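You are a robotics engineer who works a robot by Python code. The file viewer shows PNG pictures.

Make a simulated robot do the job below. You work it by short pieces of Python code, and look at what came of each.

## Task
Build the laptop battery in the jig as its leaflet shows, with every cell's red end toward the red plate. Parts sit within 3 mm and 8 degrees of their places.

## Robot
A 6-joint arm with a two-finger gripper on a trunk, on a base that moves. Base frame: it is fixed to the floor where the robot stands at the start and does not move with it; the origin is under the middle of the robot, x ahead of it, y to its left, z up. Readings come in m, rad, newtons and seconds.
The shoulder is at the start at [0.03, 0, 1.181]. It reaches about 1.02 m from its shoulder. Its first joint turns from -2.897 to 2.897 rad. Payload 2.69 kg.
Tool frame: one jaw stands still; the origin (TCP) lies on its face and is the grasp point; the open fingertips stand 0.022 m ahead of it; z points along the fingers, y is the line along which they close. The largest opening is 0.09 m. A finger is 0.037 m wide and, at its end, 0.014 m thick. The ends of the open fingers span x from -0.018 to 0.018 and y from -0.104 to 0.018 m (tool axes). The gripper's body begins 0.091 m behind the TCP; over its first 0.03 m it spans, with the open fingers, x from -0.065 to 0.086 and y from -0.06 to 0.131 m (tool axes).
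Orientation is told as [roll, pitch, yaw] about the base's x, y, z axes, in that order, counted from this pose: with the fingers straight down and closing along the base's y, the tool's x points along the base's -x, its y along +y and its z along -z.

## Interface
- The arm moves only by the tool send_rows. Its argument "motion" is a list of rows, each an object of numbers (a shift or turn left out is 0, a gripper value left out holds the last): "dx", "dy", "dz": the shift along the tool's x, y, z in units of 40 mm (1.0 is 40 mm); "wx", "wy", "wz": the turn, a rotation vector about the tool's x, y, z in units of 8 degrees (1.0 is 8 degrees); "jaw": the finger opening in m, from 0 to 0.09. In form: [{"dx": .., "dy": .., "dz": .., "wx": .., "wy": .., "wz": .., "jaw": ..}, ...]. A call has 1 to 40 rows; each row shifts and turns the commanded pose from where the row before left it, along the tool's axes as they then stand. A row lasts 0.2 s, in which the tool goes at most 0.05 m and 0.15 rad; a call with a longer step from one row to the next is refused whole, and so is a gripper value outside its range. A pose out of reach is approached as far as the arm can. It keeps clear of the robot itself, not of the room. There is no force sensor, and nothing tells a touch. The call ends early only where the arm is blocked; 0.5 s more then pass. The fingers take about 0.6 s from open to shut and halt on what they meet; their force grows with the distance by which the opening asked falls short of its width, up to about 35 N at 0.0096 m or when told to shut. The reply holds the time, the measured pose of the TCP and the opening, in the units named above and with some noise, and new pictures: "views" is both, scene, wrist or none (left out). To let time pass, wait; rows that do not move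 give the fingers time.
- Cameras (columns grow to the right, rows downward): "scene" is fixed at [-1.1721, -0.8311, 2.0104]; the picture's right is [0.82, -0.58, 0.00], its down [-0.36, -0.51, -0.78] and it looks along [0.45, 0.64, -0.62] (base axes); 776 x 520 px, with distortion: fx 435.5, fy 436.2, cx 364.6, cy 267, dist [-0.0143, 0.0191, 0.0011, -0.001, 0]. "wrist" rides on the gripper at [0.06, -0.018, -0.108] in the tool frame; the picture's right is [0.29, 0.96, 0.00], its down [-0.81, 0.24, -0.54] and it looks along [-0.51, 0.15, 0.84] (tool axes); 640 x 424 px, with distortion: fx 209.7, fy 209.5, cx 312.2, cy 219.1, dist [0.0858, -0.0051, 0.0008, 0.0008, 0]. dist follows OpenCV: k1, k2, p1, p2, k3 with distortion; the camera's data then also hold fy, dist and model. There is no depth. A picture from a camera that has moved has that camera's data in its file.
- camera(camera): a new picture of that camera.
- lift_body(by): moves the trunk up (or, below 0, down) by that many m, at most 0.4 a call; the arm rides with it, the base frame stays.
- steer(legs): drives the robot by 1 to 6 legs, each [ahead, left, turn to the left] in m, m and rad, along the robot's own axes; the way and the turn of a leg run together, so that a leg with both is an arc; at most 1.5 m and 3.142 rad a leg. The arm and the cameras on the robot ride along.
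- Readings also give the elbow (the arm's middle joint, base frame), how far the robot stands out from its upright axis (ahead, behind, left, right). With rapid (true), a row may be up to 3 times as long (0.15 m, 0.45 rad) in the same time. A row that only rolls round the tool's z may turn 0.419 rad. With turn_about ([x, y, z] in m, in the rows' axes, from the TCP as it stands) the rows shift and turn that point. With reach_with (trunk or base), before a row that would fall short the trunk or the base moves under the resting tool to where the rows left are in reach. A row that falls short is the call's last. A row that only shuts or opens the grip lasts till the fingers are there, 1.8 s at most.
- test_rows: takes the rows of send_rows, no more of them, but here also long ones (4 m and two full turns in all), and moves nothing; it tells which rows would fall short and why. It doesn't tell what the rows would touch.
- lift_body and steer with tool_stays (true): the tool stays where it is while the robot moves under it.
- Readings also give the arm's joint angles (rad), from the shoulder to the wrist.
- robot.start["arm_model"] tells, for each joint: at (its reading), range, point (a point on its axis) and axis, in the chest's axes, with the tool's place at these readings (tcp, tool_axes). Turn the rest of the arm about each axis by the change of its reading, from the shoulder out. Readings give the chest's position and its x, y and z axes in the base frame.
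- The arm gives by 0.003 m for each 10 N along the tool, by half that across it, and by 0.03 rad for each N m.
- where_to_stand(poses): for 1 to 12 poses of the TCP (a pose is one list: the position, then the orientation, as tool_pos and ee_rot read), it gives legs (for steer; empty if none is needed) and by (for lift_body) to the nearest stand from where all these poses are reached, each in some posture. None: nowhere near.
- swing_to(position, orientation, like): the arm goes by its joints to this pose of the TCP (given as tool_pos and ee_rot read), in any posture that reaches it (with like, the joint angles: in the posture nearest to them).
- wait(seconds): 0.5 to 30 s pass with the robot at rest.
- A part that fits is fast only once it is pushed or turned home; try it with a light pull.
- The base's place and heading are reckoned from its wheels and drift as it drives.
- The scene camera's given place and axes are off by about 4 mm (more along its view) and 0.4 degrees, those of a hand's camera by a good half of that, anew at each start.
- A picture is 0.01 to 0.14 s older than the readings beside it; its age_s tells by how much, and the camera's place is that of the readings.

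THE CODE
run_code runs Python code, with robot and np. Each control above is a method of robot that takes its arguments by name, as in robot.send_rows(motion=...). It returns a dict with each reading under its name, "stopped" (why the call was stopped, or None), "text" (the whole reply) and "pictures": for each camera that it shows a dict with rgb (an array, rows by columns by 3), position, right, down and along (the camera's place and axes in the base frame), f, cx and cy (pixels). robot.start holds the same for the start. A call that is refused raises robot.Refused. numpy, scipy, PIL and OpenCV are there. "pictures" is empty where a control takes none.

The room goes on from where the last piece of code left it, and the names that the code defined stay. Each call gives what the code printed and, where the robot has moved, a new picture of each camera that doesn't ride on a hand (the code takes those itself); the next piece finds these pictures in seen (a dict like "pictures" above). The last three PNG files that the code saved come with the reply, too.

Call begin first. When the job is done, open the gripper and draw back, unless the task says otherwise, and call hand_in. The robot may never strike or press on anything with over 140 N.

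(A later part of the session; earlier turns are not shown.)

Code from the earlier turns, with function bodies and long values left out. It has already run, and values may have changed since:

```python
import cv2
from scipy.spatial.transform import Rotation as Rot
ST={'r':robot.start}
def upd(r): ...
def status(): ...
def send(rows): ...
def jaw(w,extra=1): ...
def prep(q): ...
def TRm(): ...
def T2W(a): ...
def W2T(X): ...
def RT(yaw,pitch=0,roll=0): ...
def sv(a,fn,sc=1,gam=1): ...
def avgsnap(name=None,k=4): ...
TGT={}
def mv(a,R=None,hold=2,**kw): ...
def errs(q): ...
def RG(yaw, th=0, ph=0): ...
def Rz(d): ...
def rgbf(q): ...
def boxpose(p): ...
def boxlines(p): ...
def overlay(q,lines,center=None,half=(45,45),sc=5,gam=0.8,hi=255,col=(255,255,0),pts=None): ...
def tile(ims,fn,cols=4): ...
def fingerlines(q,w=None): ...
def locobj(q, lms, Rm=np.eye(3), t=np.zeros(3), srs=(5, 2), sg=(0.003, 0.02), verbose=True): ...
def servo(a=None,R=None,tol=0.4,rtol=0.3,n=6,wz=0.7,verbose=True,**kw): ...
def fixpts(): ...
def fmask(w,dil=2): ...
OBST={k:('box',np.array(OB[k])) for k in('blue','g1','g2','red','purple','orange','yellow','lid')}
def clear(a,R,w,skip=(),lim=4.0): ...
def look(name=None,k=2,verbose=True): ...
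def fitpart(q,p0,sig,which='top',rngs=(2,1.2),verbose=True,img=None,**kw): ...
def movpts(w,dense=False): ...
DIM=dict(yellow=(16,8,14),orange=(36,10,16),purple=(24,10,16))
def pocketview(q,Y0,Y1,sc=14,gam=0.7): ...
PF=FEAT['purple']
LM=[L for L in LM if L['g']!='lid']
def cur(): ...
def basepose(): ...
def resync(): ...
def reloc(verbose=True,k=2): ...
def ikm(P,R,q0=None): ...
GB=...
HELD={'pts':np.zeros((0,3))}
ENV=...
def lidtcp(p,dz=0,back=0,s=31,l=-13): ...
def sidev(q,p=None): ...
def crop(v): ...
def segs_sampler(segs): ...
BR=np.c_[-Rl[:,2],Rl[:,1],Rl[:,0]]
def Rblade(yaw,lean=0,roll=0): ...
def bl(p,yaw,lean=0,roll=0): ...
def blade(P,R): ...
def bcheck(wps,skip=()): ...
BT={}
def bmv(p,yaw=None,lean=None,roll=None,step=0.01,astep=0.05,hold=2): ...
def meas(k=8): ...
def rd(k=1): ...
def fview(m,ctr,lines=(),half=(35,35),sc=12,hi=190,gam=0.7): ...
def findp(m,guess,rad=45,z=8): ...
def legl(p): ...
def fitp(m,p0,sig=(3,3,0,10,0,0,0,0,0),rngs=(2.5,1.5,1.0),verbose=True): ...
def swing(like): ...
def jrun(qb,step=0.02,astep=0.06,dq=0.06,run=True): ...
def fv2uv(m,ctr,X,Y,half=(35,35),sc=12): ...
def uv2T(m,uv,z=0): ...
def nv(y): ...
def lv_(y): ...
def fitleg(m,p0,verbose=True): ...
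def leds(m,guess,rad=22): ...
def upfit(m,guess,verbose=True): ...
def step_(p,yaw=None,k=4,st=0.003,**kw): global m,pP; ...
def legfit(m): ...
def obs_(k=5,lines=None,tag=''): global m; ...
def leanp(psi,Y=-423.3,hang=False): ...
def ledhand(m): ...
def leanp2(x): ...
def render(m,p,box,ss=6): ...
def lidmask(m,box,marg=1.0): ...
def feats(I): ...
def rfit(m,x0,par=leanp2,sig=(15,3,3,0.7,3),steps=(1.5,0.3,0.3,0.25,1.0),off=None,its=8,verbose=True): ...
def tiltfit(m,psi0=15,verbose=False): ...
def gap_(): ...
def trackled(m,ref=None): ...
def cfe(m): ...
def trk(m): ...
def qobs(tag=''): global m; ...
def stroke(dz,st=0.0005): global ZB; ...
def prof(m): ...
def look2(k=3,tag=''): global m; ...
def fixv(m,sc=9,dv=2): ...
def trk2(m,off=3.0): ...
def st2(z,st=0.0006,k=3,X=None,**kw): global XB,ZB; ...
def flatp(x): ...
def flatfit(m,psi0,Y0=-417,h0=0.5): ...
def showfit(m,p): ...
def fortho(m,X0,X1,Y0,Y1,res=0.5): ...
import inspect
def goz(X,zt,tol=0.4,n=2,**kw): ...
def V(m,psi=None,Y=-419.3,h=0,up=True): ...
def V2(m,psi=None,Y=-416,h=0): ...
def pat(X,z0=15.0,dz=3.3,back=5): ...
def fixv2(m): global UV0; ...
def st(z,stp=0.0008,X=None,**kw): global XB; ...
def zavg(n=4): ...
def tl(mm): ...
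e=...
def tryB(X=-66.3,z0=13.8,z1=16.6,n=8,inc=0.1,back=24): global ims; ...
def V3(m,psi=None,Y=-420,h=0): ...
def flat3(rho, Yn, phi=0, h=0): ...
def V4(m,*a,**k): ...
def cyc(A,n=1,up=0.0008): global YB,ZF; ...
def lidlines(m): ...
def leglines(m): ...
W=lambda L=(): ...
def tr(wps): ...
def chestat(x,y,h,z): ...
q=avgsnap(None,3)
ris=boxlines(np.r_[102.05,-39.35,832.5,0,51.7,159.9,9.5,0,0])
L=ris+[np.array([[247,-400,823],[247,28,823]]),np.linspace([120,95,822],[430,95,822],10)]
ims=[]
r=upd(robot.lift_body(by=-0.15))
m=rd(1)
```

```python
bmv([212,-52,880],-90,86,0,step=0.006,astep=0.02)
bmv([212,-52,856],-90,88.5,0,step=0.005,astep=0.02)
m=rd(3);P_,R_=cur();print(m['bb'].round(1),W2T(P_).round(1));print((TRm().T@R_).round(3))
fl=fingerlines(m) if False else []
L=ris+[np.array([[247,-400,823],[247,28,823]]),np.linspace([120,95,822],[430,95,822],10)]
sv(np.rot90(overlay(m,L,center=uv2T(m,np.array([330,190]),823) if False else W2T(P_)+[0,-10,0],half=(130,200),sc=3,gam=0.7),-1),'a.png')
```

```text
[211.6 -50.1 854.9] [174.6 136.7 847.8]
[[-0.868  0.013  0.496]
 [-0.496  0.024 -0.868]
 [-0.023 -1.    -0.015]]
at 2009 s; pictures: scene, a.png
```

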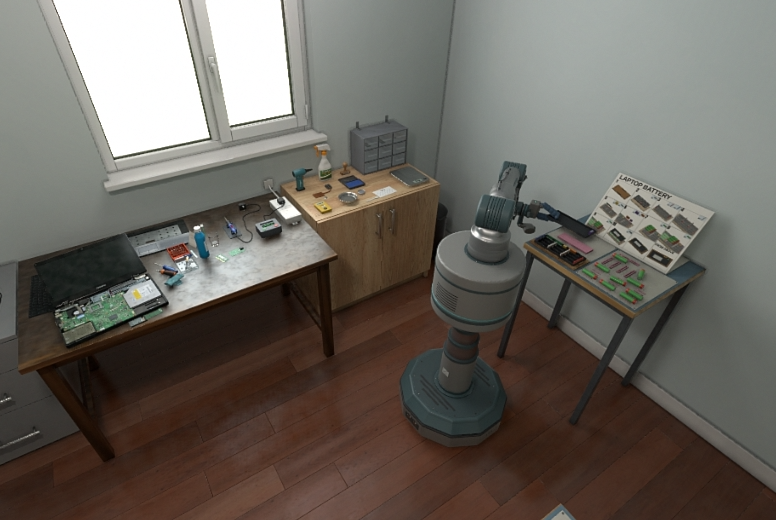

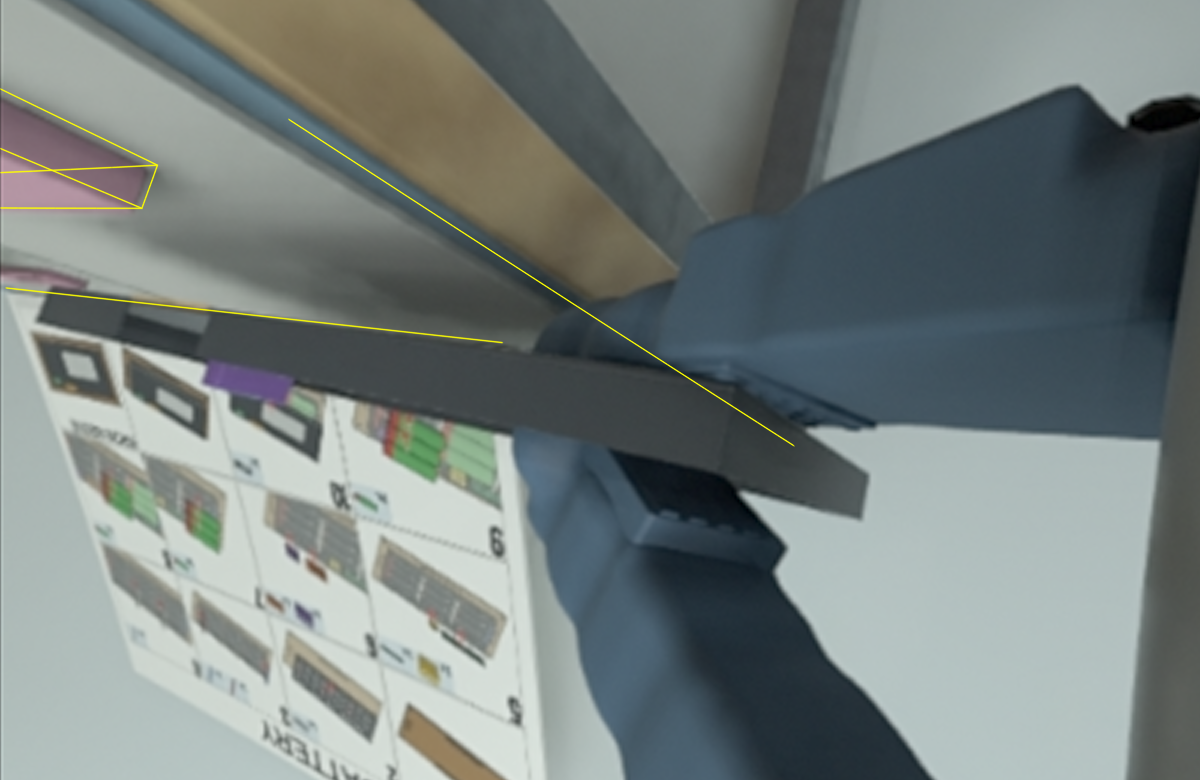

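```python
ims=[]
def sidepic():
    global m
    m=rd(3);P_,R_=cur();Rt=TRm().T@R_;Rb=Rt@BR
    print('blade',m['bb'].round(1),'tcp',W2T(P_).round(1),'slope along %.2f across %.2f'%(np.degrees(Rb[2,2]),np.degrees(Rb[2,1])))
    Lm=[np.array([[143,-50,823],[143,83,823]]),ris[0]]
    a=cv2.resize(np.rot90(np.clip(rgbf(m)[0:300,270:400]/200,0,1)**0.7*255,-1)[:, ::-1].astype(np.float32).copy(),None,fx=4,fy=4,interpolation=cv2.INTER_CUBIC).clip(0,255).astype(np.uint8)
    ims.append(a)
for z in (840,836.5,834.3):
    bmv([212,-53,z],-90,89.8,0,step=0.003,astep=0.02);sidepic()
tile(ims,'a.png',1)
```

```text
blade [210.8 -51.7 837. ] tcp [174.1 135.7 826.5] slope along 0.30 across 0.03
blade [210.3 -52.4 834.7] tcp [174.6 134.  823.2] slope along 0.18 across 0.17
blade [211.2 -51.9 836.1] tcp [174.6 134.6 822.4] slope along -0.39 across 0.10
at 2013 s; pictures: scene, a.png
```

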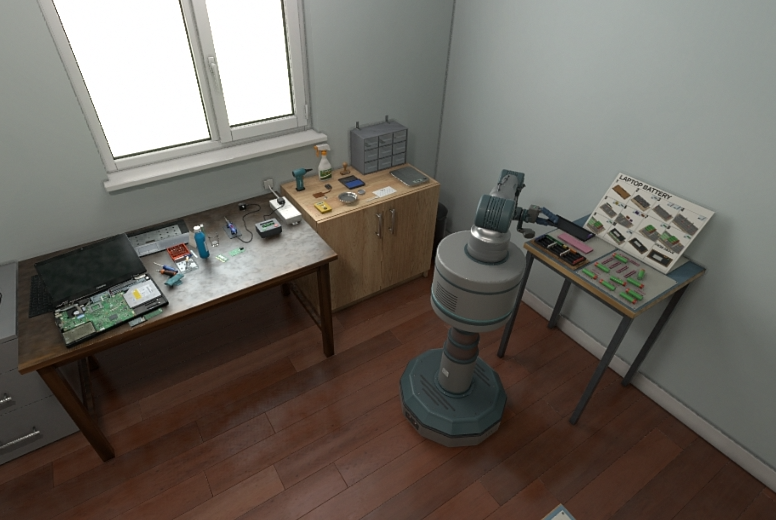

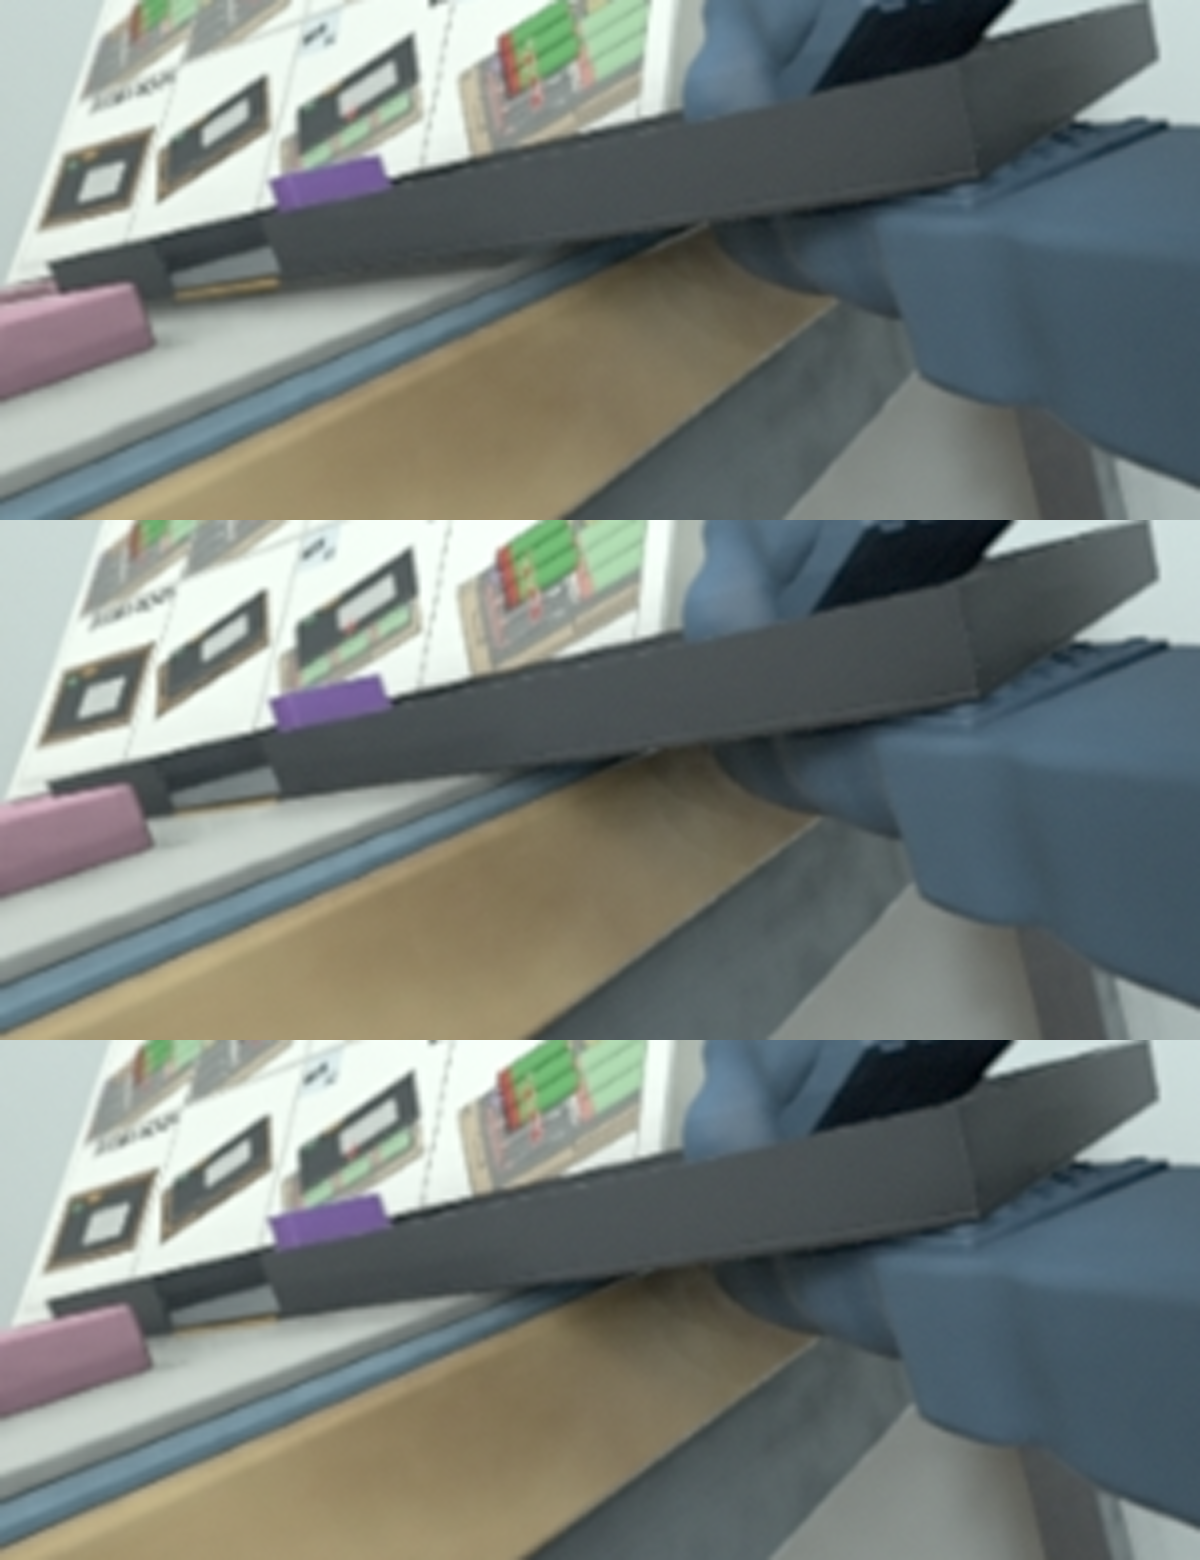

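```python
ims=[]
bmv([212,-53,835.8],step=0.002)
LIDG=(TGT['a'].copy(),TGT['R'].copy());LIDm=rd(4);print(W2T(cur()[0]))
send([{'jaw':w} for w in (0.001,0.003,0.006,0.01,0.016,0.024,0.032)]+[{'dx':0}]*3);sidepic()
mv(LIDG[0]+[0,0,-4.5],step=0.002);sidepic()
zt=(TRm().T@LIDG[1])[:,2];zt[2]=0
mv(LIDG[0]+[0,0,-4.5]+[0,85,0],step=0.01);sidepic()
HELD['lidpts']=HELD['pts'].copy();HELD['pts']=np.zeros((0,3))
tile(ims,'a.png',1)
```

```text
[175.1204 134.8505 822.7   ]
blade [211.4 -51.8 833.5] tcp [174.3 134.9 822.6] slope along 0.18 across -0.29
blade [211.1 -52.8 830.1] tcp [174.7 134.9 819.3] slope along 0.18 across -0.29
blade [212.2  33.4 829.9] tcp [175.1 220.2 819.2] slope along 0.18 across -0.29
at 2020 s; pictures: scene, a.png
```

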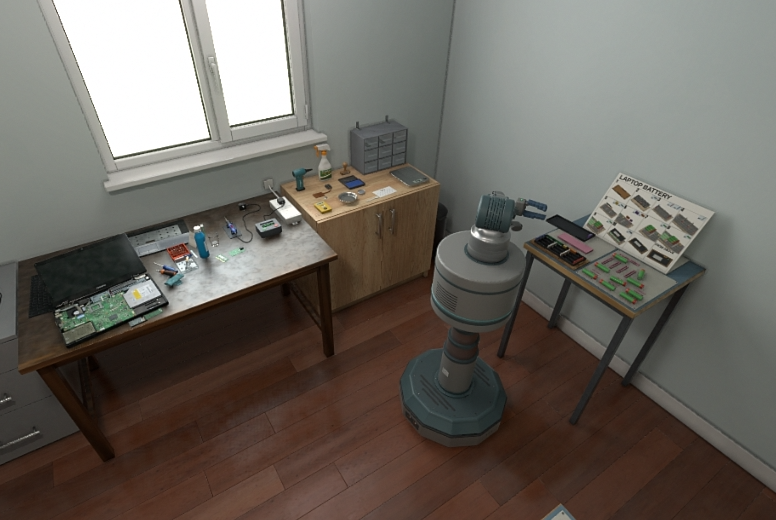

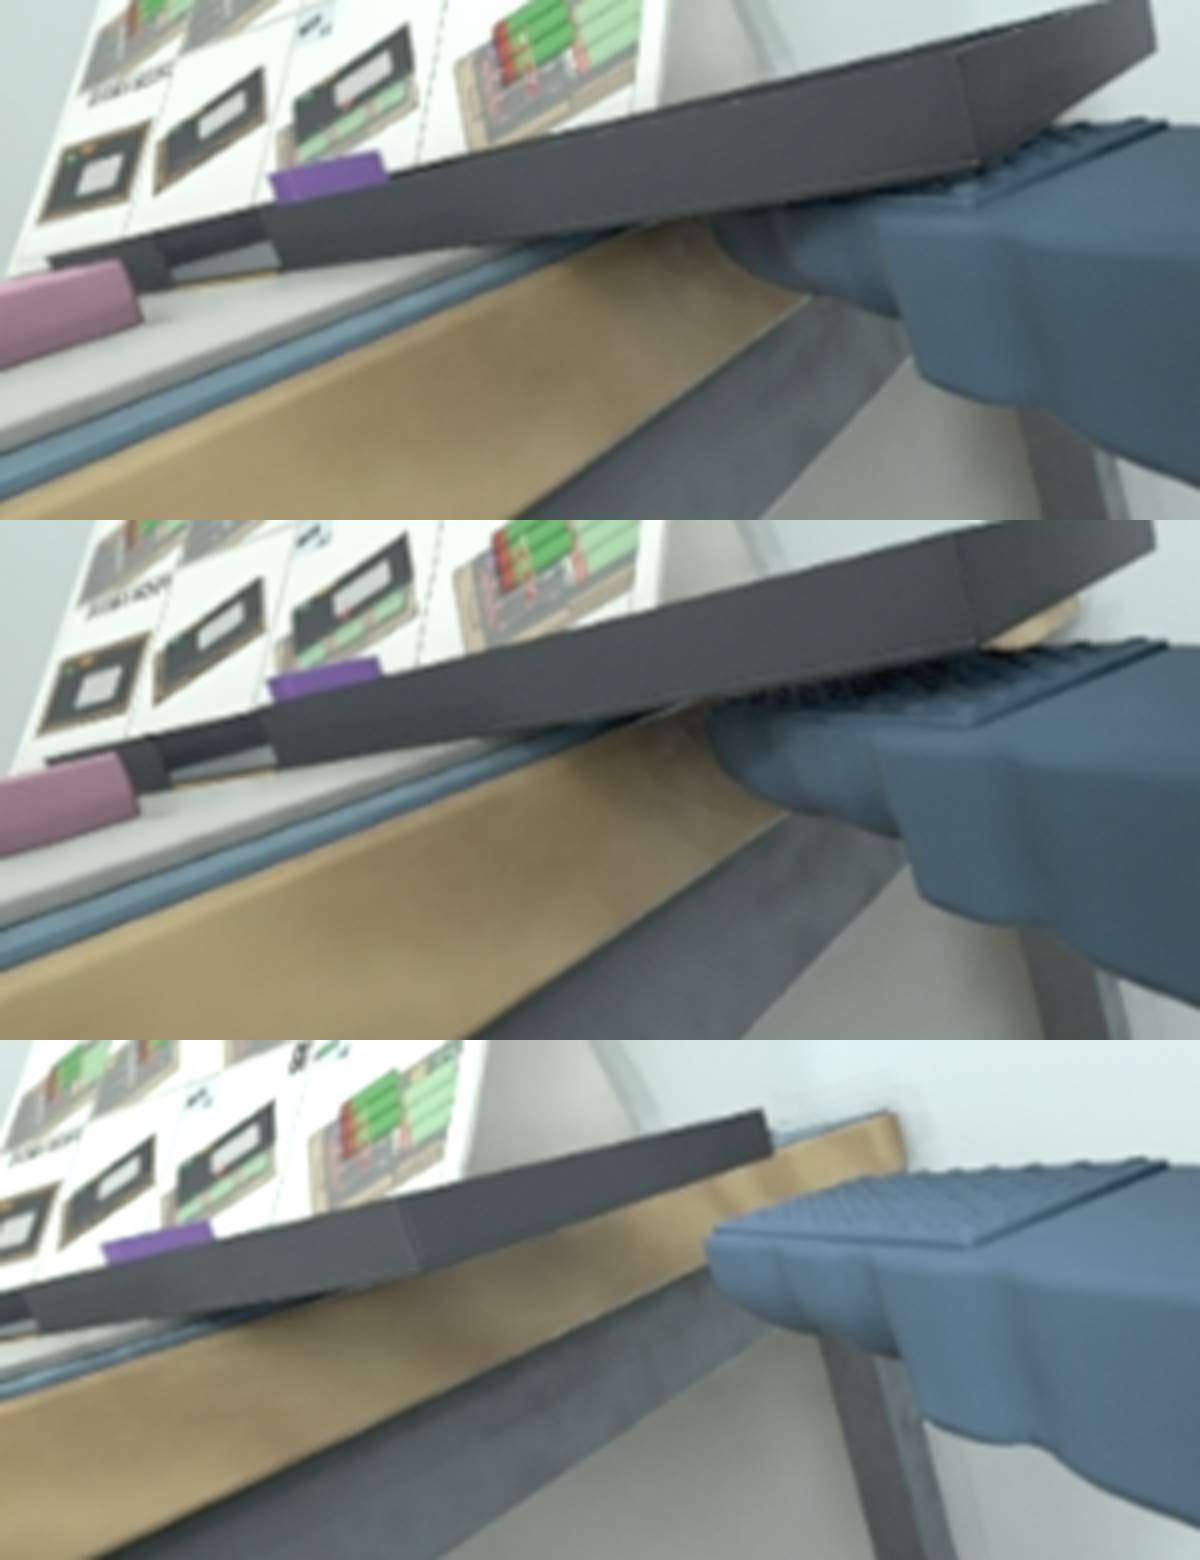

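```python
ENV['lid']=np.array([187.,58,842,0,90,222,19])
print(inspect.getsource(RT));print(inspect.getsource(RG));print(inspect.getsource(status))
mv(TGT['a']+[0,20,0],step=0.02);mv(TGT['a']+[-40,0,260],step=0.03)
print(ST['r']['joint angles'])
qn,e=ikm(T2W([60,-20,1000]),RT(0),[0,0.7,0,1.5,0,0.9,0]);print(qn.round(2),e)
```

```text
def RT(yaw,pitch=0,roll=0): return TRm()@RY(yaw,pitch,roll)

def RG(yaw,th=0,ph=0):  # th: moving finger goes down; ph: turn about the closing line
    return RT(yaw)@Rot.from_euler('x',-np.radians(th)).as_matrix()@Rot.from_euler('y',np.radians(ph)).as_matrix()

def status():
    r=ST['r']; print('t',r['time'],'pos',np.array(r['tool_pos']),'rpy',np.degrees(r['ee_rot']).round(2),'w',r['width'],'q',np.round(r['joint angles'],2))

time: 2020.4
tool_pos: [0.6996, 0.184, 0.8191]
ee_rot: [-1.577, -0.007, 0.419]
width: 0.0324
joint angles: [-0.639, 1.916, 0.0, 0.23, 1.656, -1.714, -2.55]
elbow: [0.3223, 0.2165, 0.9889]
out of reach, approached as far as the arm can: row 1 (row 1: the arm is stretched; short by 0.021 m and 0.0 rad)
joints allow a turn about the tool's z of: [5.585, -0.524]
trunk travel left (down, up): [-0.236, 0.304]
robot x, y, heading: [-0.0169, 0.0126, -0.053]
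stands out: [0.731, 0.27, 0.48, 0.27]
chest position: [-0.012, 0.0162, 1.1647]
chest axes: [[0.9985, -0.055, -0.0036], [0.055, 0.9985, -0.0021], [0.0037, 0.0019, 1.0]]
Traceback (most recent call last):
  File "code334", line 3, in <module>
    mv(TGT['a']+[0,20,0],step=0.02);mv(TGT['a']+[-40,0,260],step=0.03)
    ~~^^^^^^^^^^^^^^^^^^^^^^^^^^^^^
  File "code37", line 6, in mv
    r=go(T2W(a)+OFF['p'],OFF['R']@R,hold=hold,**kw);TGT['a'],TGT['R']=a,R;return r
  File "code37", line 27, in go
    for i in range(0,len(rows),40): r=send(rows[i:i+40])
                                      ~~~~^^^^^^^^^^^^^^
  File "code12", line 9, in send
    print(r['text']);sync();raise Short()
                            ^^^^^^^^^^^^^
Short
at 2020 s; pictures: scene
```

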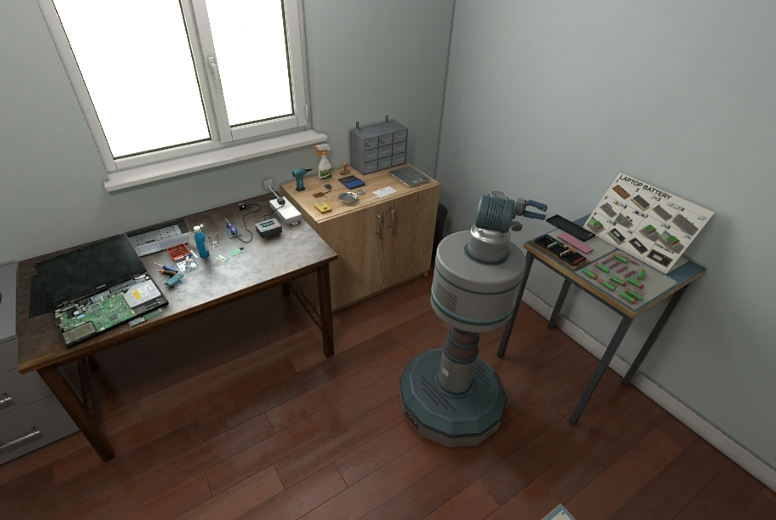

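```python
resync();print(TGT['a'])
mv(TGT['a']+[-60,0,30],step=0.015);mv(TGT['a']+[-20,0,230],step=0.03)
print(ST['r']['joint angles'])
qn,e=ikm(T2W([60,-20,1000]),RT(0),[0,0.7,0,1.5,0,0.9,0]);print(qn.round(2),e)
```

```text
[175.0822 220.1552 819.1   ]
[-0.721, 1.023, 0.0, 1.415, 1.758, -1.735, -2.25]
[ 0.06  0.59  0.    1.78  0.01  0.77 -0.02] 1.1841227079558208e-14
at 2024 s; pictures: scene
```

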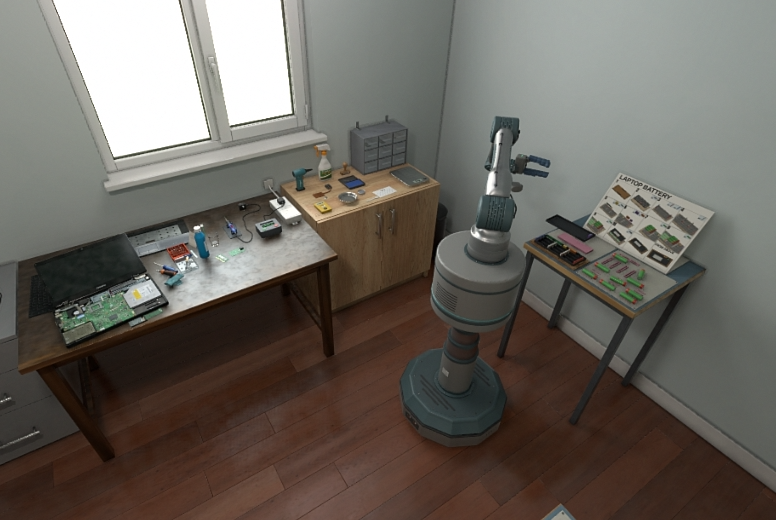

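```python
jrun(np.array([-0.72,0.55,0,1.7,0,-0.9,0]),step=0.035,astep=0.11)
jrun(np.array([-0.72,0.45,0,1.75,0,0.85,0]),step=0.03,astep=0.08)
print(ST['r']['joint angles'])
```

```text
[('hand-lid', 176), ('hand-top', 195), ('hand-tray', 203), ('hand-leaf', 218), ('hand-wall', 227)]
t 2033.0 pos [0.6418 0.5054 1.3321] rpy [-179.56  -77.29 -142.04] w 0.0324 q [-0.72  0.56  0.    1.7  -0.01 -0.91  0.  ]
[('hand-wall', 271), ('hand-lid', 311), ('hand-tray', 315), ('hand-top', 321), ('hand-leaf', 370)]
t 2039.7 pos [0.4567 0.3556 1.0872] rpy [ 0.06 -4.93 38.22] w 0.0324 q [-0.71  0.45  0.    1.75  0.    0.86 -0.01]
[-0.714, 0.449, 0.0, 1.751, 0.0, 0.855, -0.007]
at 2040 s; pictures: scene
```

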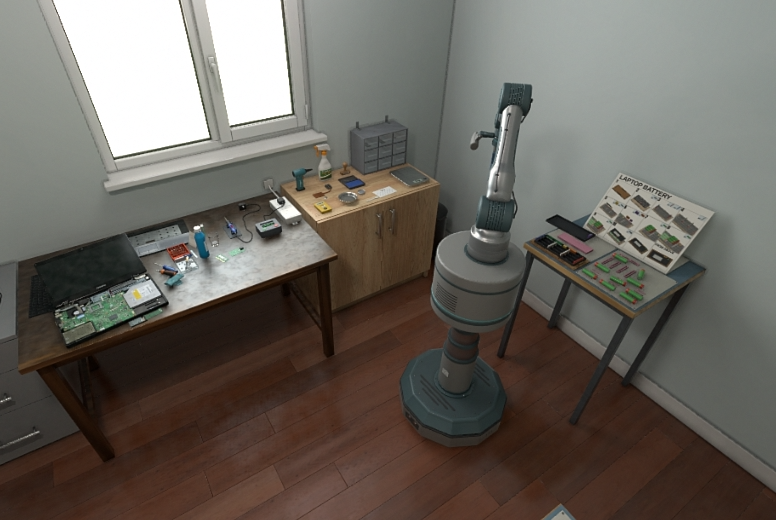

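```python
resync();mv([20,10,1000],RT(0));mv([20,10,935],RT(0),step=0.02)
reloc();mv([20,10,935],RT(0));q=look(None,2);print(errs(q))
mv([150,-20,930],RT(0),step=0.03);q1=look(None,3);print(errs(q1))
sv(rgbf(q1)[::-1,::-1],'a.png',sc=2.5,gam=0.8)
```

```text
reloc inl 308 shift mm [ 0.6 -1.3  0.7] rot [-0.12 -0.2  -0.17]
inl 310 T [ 21.57   7.77 935.96] rpyT [-0.12 -0.37 -0.17] sd [0.04 0.05 0.07] vs reading [ 1.5 -1.4  0.3] vs cmd [ 1.6 -2.2  1. ] w 0.0324
(array([ 1.5671, -2.2323,  0.9561]), array([-0.1167, -0.3649, -0.173 ]))
inl 63 T [151.5  -23.14 933.59] rpyT [-0.1  -0.3  -0.16] sd [0.1  0.08 0.09] vs reading [ 1.9 -1.9  0.1] vs cmd [ 1.5 -3.1  3.6] w 0.0324
(array([ 1.5047, -3.1383,  3.5898]), array([-0.1035, -0.2973, -0.1616]))
at 2047 s; pictures: scene, a.png
```

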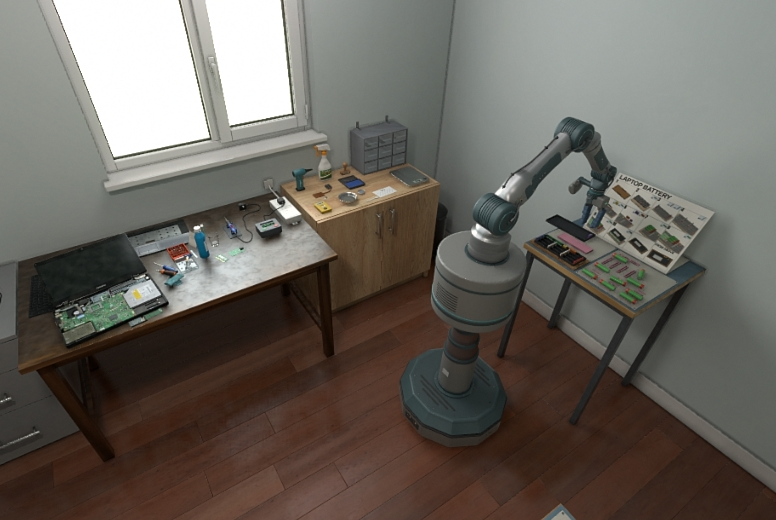

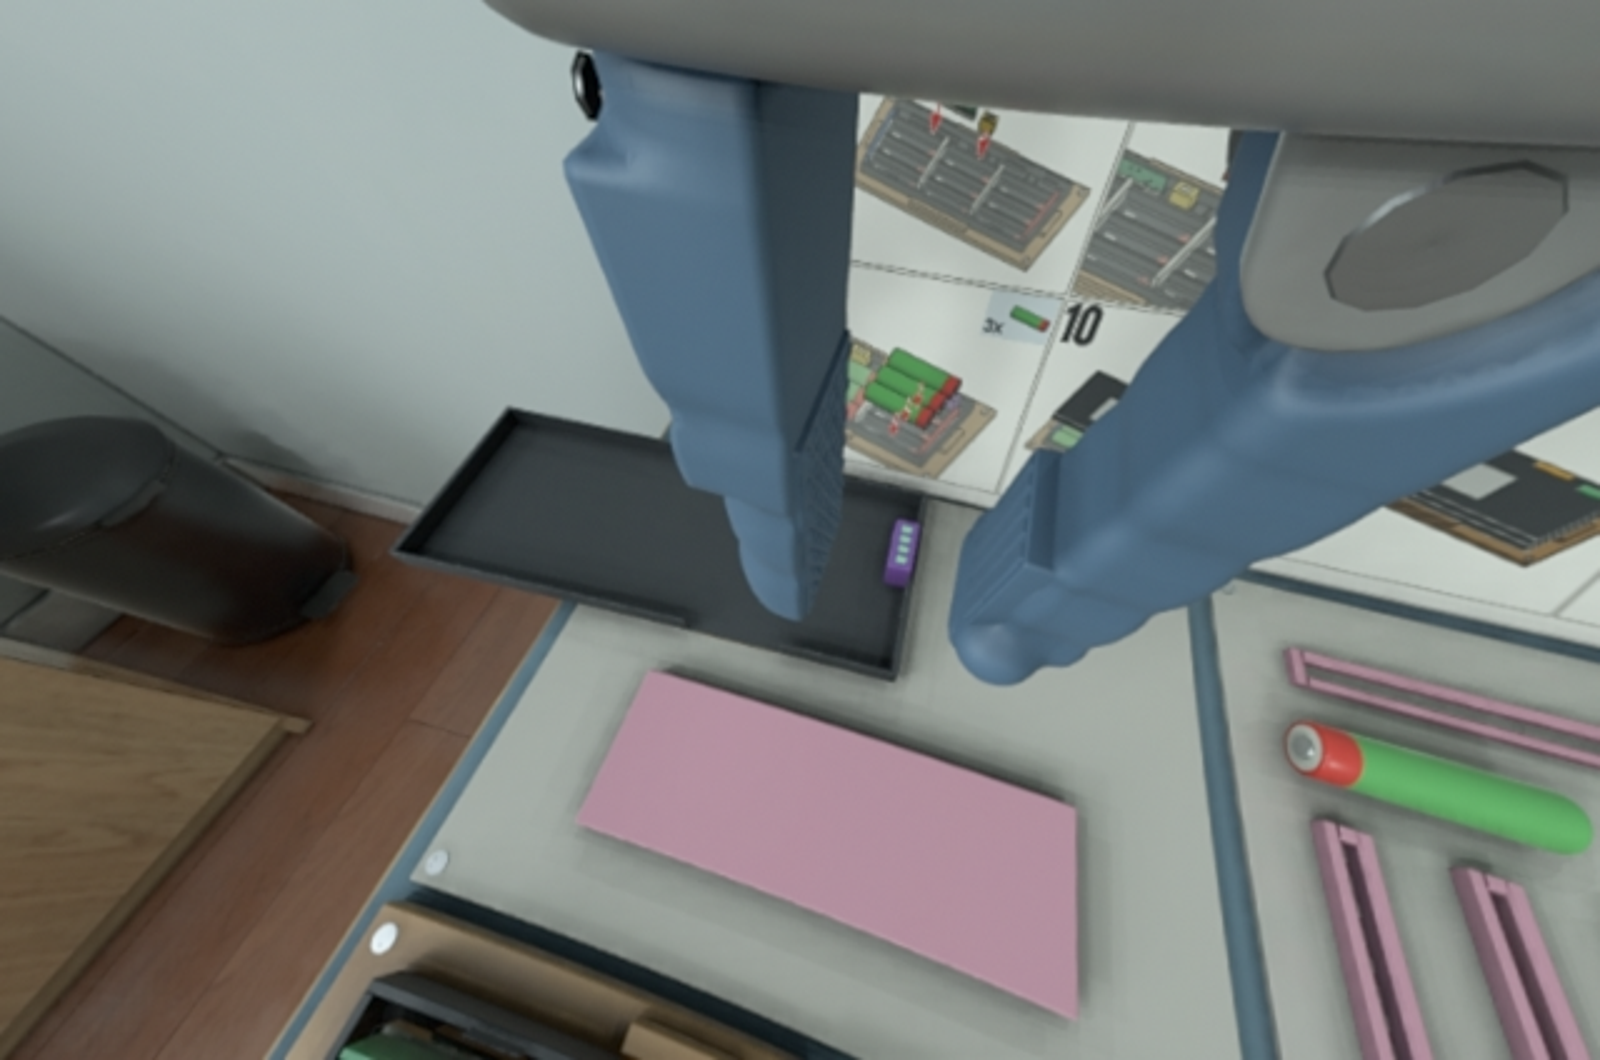

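```python
for k in ('lip1','lip2','lip3','lip4','pcbhold','fF','fR'): print(k,OBST[k])
print(DIM);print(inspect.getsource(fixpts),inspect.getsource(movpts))
jaw(0.045)
mv([60,-100,930],RT(0));mv([35,-105,880],RT(0),step=0.02);q=look(None,6)
A=pocketview(q,-150,-95,sc=16)
mv([35,-105,910],RT(0),step=0.02);mv([40,-100,910],RT(90));mv([45,-100,880],RT(90),step=0.02);q2=look(None,6)
B=pocketview(q2,-150,-95,sc=16)
tile([A,B],'a.png',1)
sv(rgbf(q2)[::-1,::-1],'b.png',sc=2.5,gam=0.7)
```

```text
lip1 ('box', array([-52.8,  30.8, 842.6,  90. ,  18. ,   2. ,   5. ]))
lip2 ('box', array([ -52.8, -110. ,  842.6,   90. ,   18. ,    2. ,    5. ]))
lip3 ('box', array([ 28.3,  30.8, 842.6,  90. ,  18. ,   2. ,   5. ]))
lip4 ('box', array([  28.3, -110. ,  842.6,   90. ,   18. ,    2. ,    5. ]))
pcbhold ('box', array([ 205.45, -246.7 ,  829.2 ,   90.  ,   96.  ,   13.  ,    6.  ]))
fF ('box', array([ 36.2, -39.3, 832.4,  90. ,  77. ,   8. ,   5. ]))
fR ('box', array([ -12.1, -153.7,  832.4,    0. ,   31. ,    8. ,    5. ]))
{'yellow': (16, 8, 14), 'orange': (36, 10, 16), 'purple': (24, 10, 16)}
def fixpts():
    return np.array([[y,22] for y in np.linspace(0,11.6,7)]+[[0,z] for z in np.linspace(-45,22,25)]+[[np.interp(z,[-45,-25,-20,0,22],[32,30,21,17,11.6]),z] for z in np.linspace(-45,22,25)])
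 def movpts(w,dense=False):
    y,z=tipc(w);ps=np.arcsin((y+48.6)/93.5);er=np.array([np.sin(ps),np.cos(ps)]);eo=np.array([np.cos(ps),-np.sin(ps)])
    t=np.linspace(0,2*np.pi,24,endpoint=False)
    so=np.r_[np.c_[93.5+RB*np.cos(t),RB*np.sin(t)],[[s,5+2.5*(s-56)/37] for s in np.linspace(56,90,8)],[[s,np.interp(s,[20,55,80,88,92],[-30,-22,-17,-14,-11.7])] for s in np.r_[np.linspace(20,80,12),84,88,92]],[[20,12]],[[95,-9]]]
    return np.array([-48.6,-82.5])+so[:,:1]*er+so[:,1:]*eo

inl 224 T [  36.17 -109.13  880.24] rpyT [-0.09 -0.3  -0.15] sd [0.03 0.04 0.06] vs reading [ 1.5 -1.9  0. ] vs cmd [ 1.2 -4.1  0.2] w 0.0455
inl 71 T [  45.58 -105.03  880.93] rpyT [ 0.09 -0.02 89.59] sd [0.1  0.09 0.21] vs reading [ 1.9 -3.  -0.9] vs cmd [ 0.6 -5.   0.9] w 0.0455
at 2055 s; pictures: scene, a.png, b.png
```

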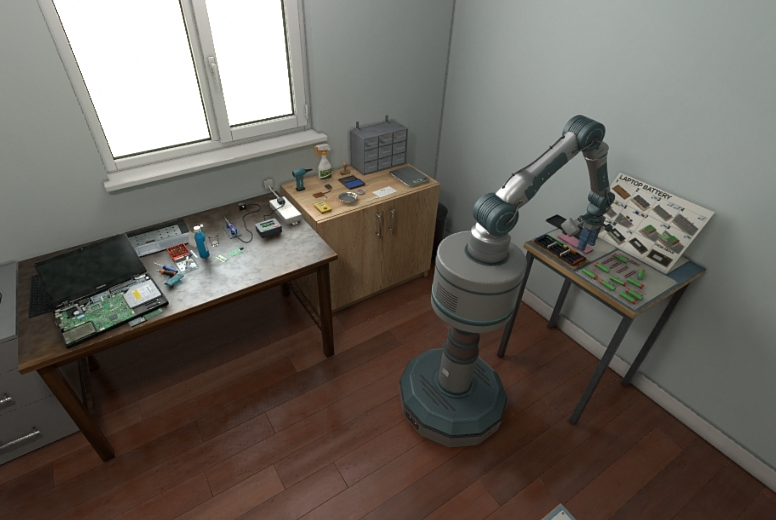

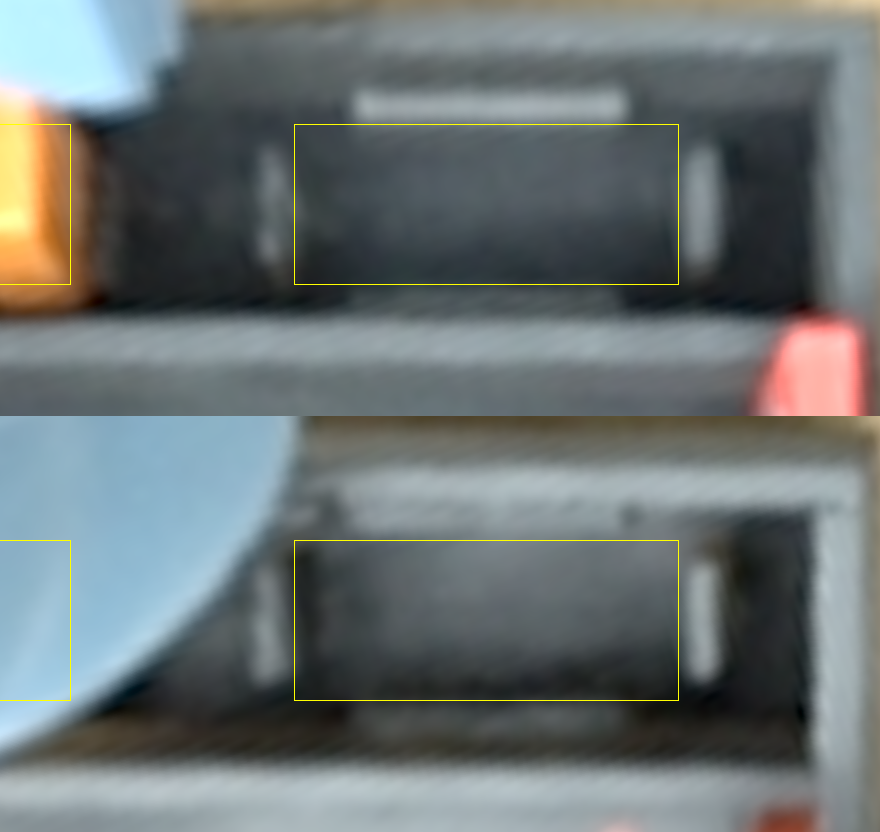

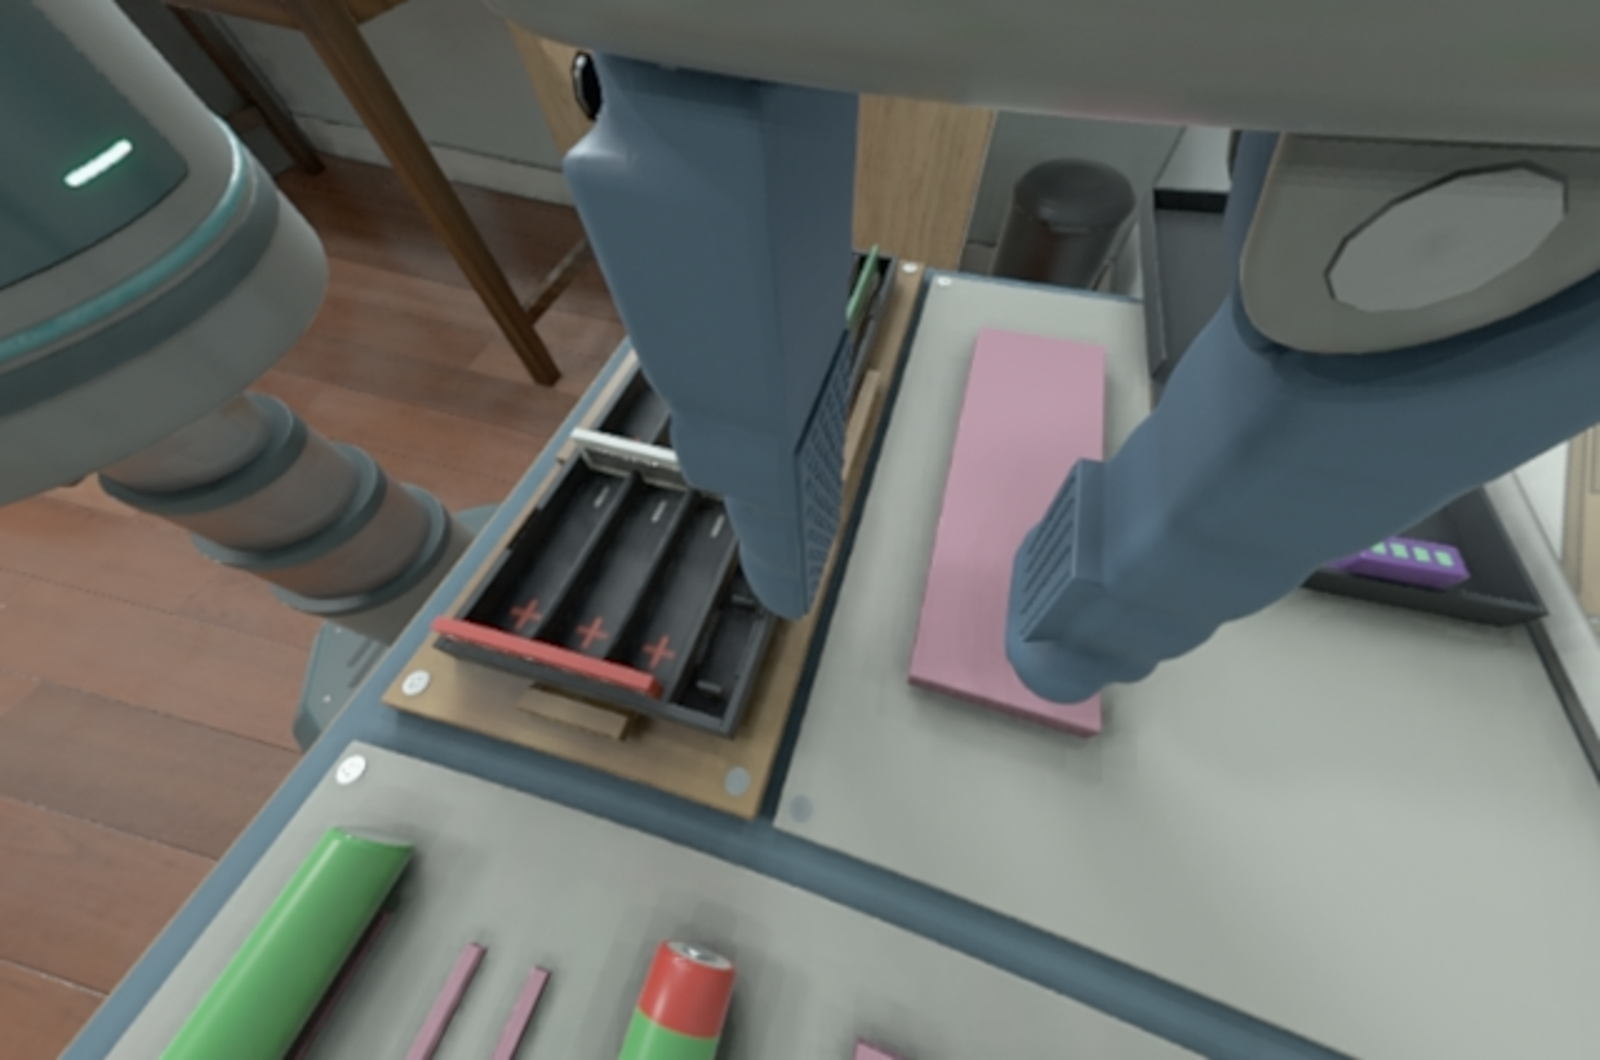

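```python
mv([45,-100,920],RT(90),step=0.02);mv([100,-80,920],RT(0));jaw(0.06)
a=np.array([200,-20,885.]);print(clear(a,RT(0),60,skip=('lid',)))
mv([200,-20,920],RT(0));mv(a,step=0.02);q=look(None,6)
pp,s=findp(q,[206,-46,838],z=840.8);print(pp)
pP=upfit(q,np.r_[pp[:2],840.8]) if False else None
U=leds(q,np.r_[pp[:2],840.8]);A=np.array([uv2T(q,u,840.8) for u in U]);print(A.round(2))
p0=np.r_[A.mean(0)[:2],840.8,0,24,10,16.3,0,0]
pP=fitpart(q,p0,[2,2,0.5,5,0,0,0,0,0],img=PF);print(pP.round(2))
pl=np.r_[186.5,58,834.3,90,219.7,87.7,11.3,0,0]
sv(overlay(q,boxlines(pP)+boxlines(pl),center=pP[:3]+[-15,15,0],half=(90,70),sc=6,gam=0.7,hi=200),'a.png')
```

```text
[]
inl 28 T [201.78 -24.2  886.03] rpyT [-0.03 -0.25 -0.27] sd [0.24 0.1  0.2 ] vs reading [ 1.9 -2.   0.3] vs cmd [ 1.8 -4.2  1. ] w 0.0603
[194.9816 -44.0847 840.8   ]
[[198.16 -43.94 840.8 ]
 [203.07 -43.79 840.8 ]
 [208.21 -43.86 840.8 ]
 [212.56 -43.81 840.8 ]]
fit [205.18 -43.75 841.39   1.86  24.    10.    16.3    0.     0.  ] sd [0.27 0.06 0.47 0.48 0.   0.   0.   0.   0.  ] n 42 med 0.62
[205.18 -43.75 841.39   1.86  24.    10.    16.3    0.     0.  ]
at 2063 s; pictures: scene, a.png
```

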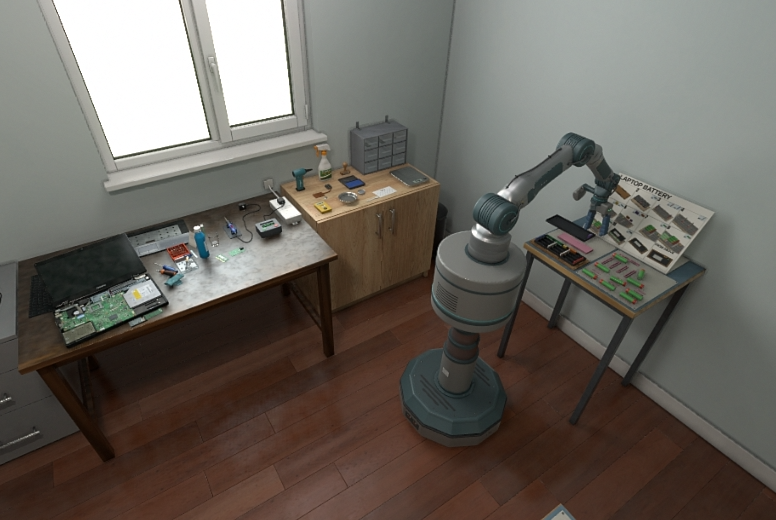

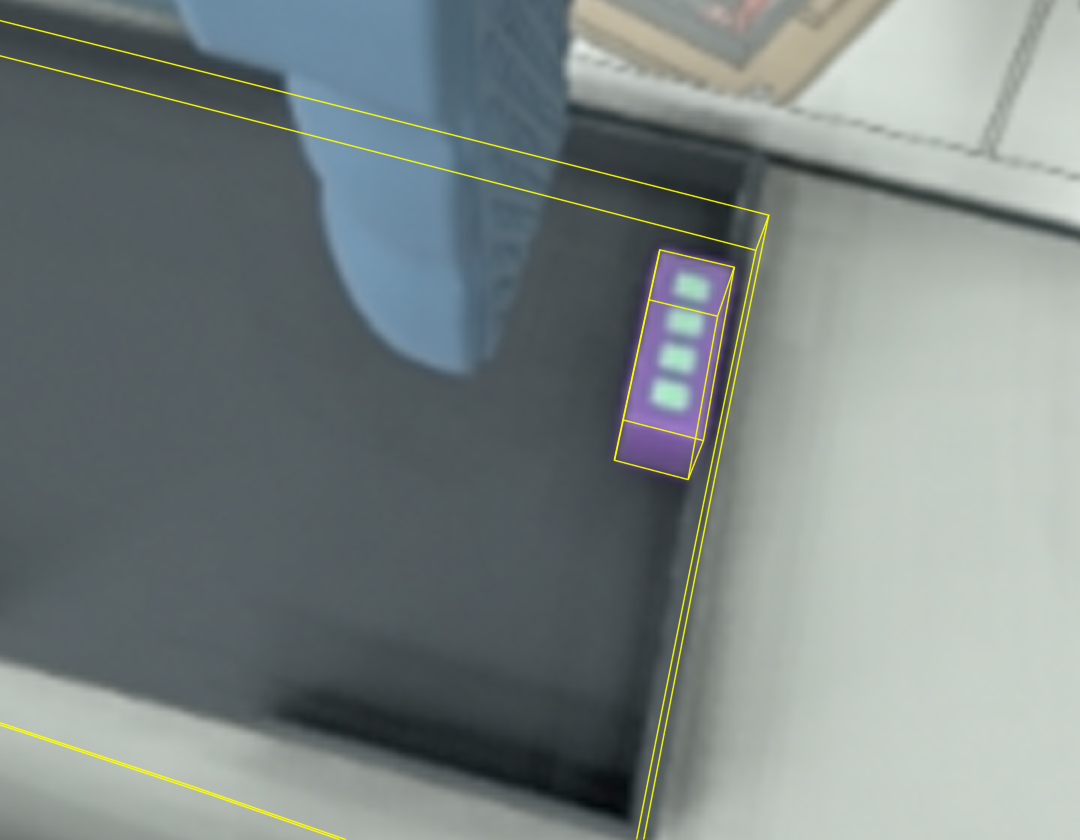

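```python
pl=np.r_[197,59,834.3,90.5,219.7,87.7,11.3,0,0]
pl=fitpart([q,q1],pl,[2,2,0.3,1,0,0,0,0,0],rngs=(3,2,1.2));print(pl.round(2))
def setlid(pl):
    c_,Rb,d=boxpose(pl);o=np.r_[pl[:2],0];y=pl[3]
    OBST['lid']=('box',np.r_[pl[:2],824.8,y,219.7,87.7,1.8])
    for i,s in enumerate((1,-1)):
        OBST['lidE%d'%i]=('box',np.r_[(o+Rz(y)@[s*109,0,0])[:2],834.4,y,1.7,87.7,11])
        OBST['lidS%d'%i]=('box',np.r_[(o+Rz(y)@[0,s*43,0])[:2],834.4,y,219.7,1.7,11])
setlid(pl);ENV['lid'][:2]=pl[:2]
a0=np.array([205.2,-67,858.2]);a1=a0+[0,33,0]
print(clear(a0,RT(0),0),clear(a1,RT(0),0))
tile([overlay(q,boxlines(pP)+boxlines(pl),center=pP[:3]+[-15,15,0],half=(90,70),sc=4,gam=0.7,hi=200),overlay(q1,boxlines(pl),center=pl[:3],half=(130,70),sc=4,gam=0.7,hi=200)[:, 160:880]],'a.png',2)
```

```text
fit [194.96  58.25 834.99  91.24 219.7   87.7   11.3    0.     0.  ] sd [0.08 0.06 0.07 0.06 0.   0.   0.   0.   0.  ] n 143 med 0.79
[194.96  58.25 834.99  91.24 219.7   87.7   11.3    0.     0.  ]
[] []
at 2063 s; pictures: a.png
```

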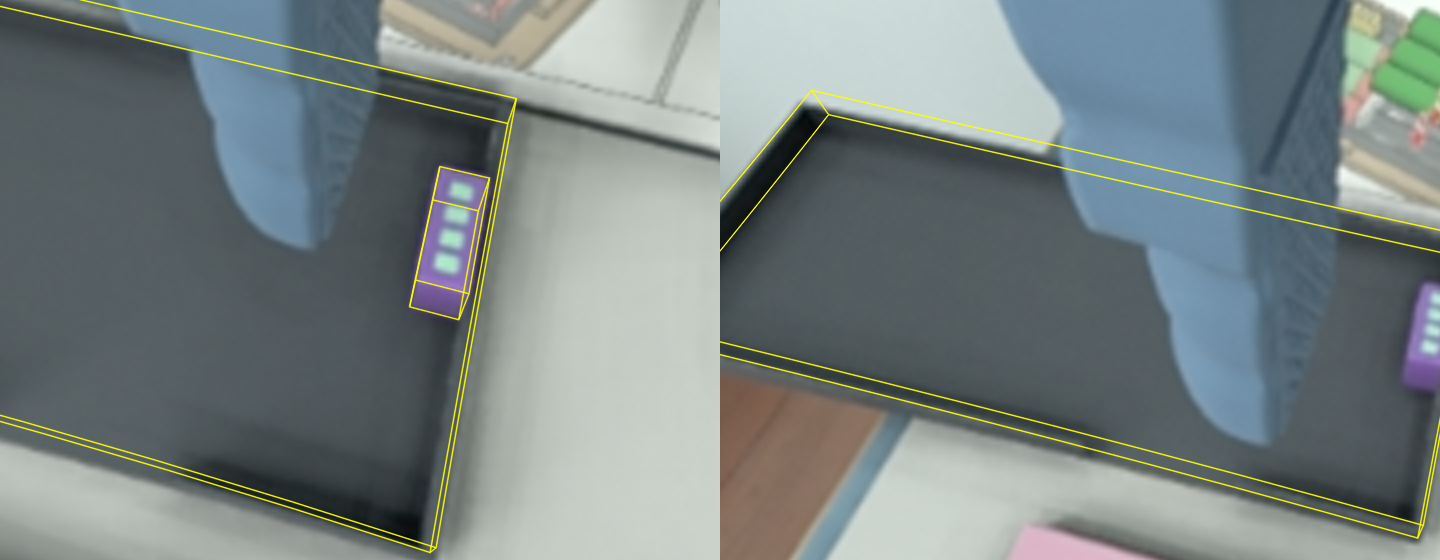

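```python
a0=np.array([205.2,-68,858.7]);a1=a0+[0,34,0]
mv([205.2,-68,885],step=0.02);jaw(0.0)
servo(a0+[0,0,8],tol=0.8,n=4);q=servo(a0,tol=0.5,n=4,step=0.004)
mv(a0+[0,14,0],step=0.002);qa=look(None,2);
mv(a1,step=0.002);qb=look(None,2)
mv(a1+[0,-4,0],step=0.004,hold=0);mv(a1+[0,-4,25],step=0.01);jaw(0.06)
mv([200,5,885],step=0.02);q=look(None,6)
tile([overlay(v,boxlines(pl),center=[200,-30,838],half=(70,60),sc=4,gam=0.7,hi=200) for v in(qa,qb,q)],'a.png',3)
```

```text
servo 3 at [207.37 -68.24 867.  ] err [ 2.17 -0.24  0.3 ] [-0.35  0.31  0.36] inl 0 sd [0.72 0.72 0.71] w 0.0
servo 3 at [205.03 -68.39 858.43] err [-0.17 -0.39 -0.27] [ 0.16  0.22 -0.16] inl 0 sd [0.72 0.72 0.71] w 0.0
inl 0 T [204.22 -55.91 858.8 ] rpyT [ 0.12  0.28 -0.17] sd [0.72 0.72 0.71] vs reading [ 0.4 -0.1  0.2] vs cmd [-1.7 -4.4  0.9] w 0.0
inl 0 T [204.26 -33.41 859.25] rpyT [ 0.1   0.24 -0.17] sd [0.72 0.72 0.71] vs reading [-0.3  0.  -0.1] vs cmd [-1.7 -1.9  1.3] w 0.0
inl 15 T [201.19   4.3  884.78] rpyT [ 0.04  0.35 -0.38] sd [0.61 0.64 0.68] vs reading [ 0.5 -1.2  0.4] vs cmd [ 0.4 -3.1  0.5] w 0.0596
at 2081 s; pictures: scene, a.png
```

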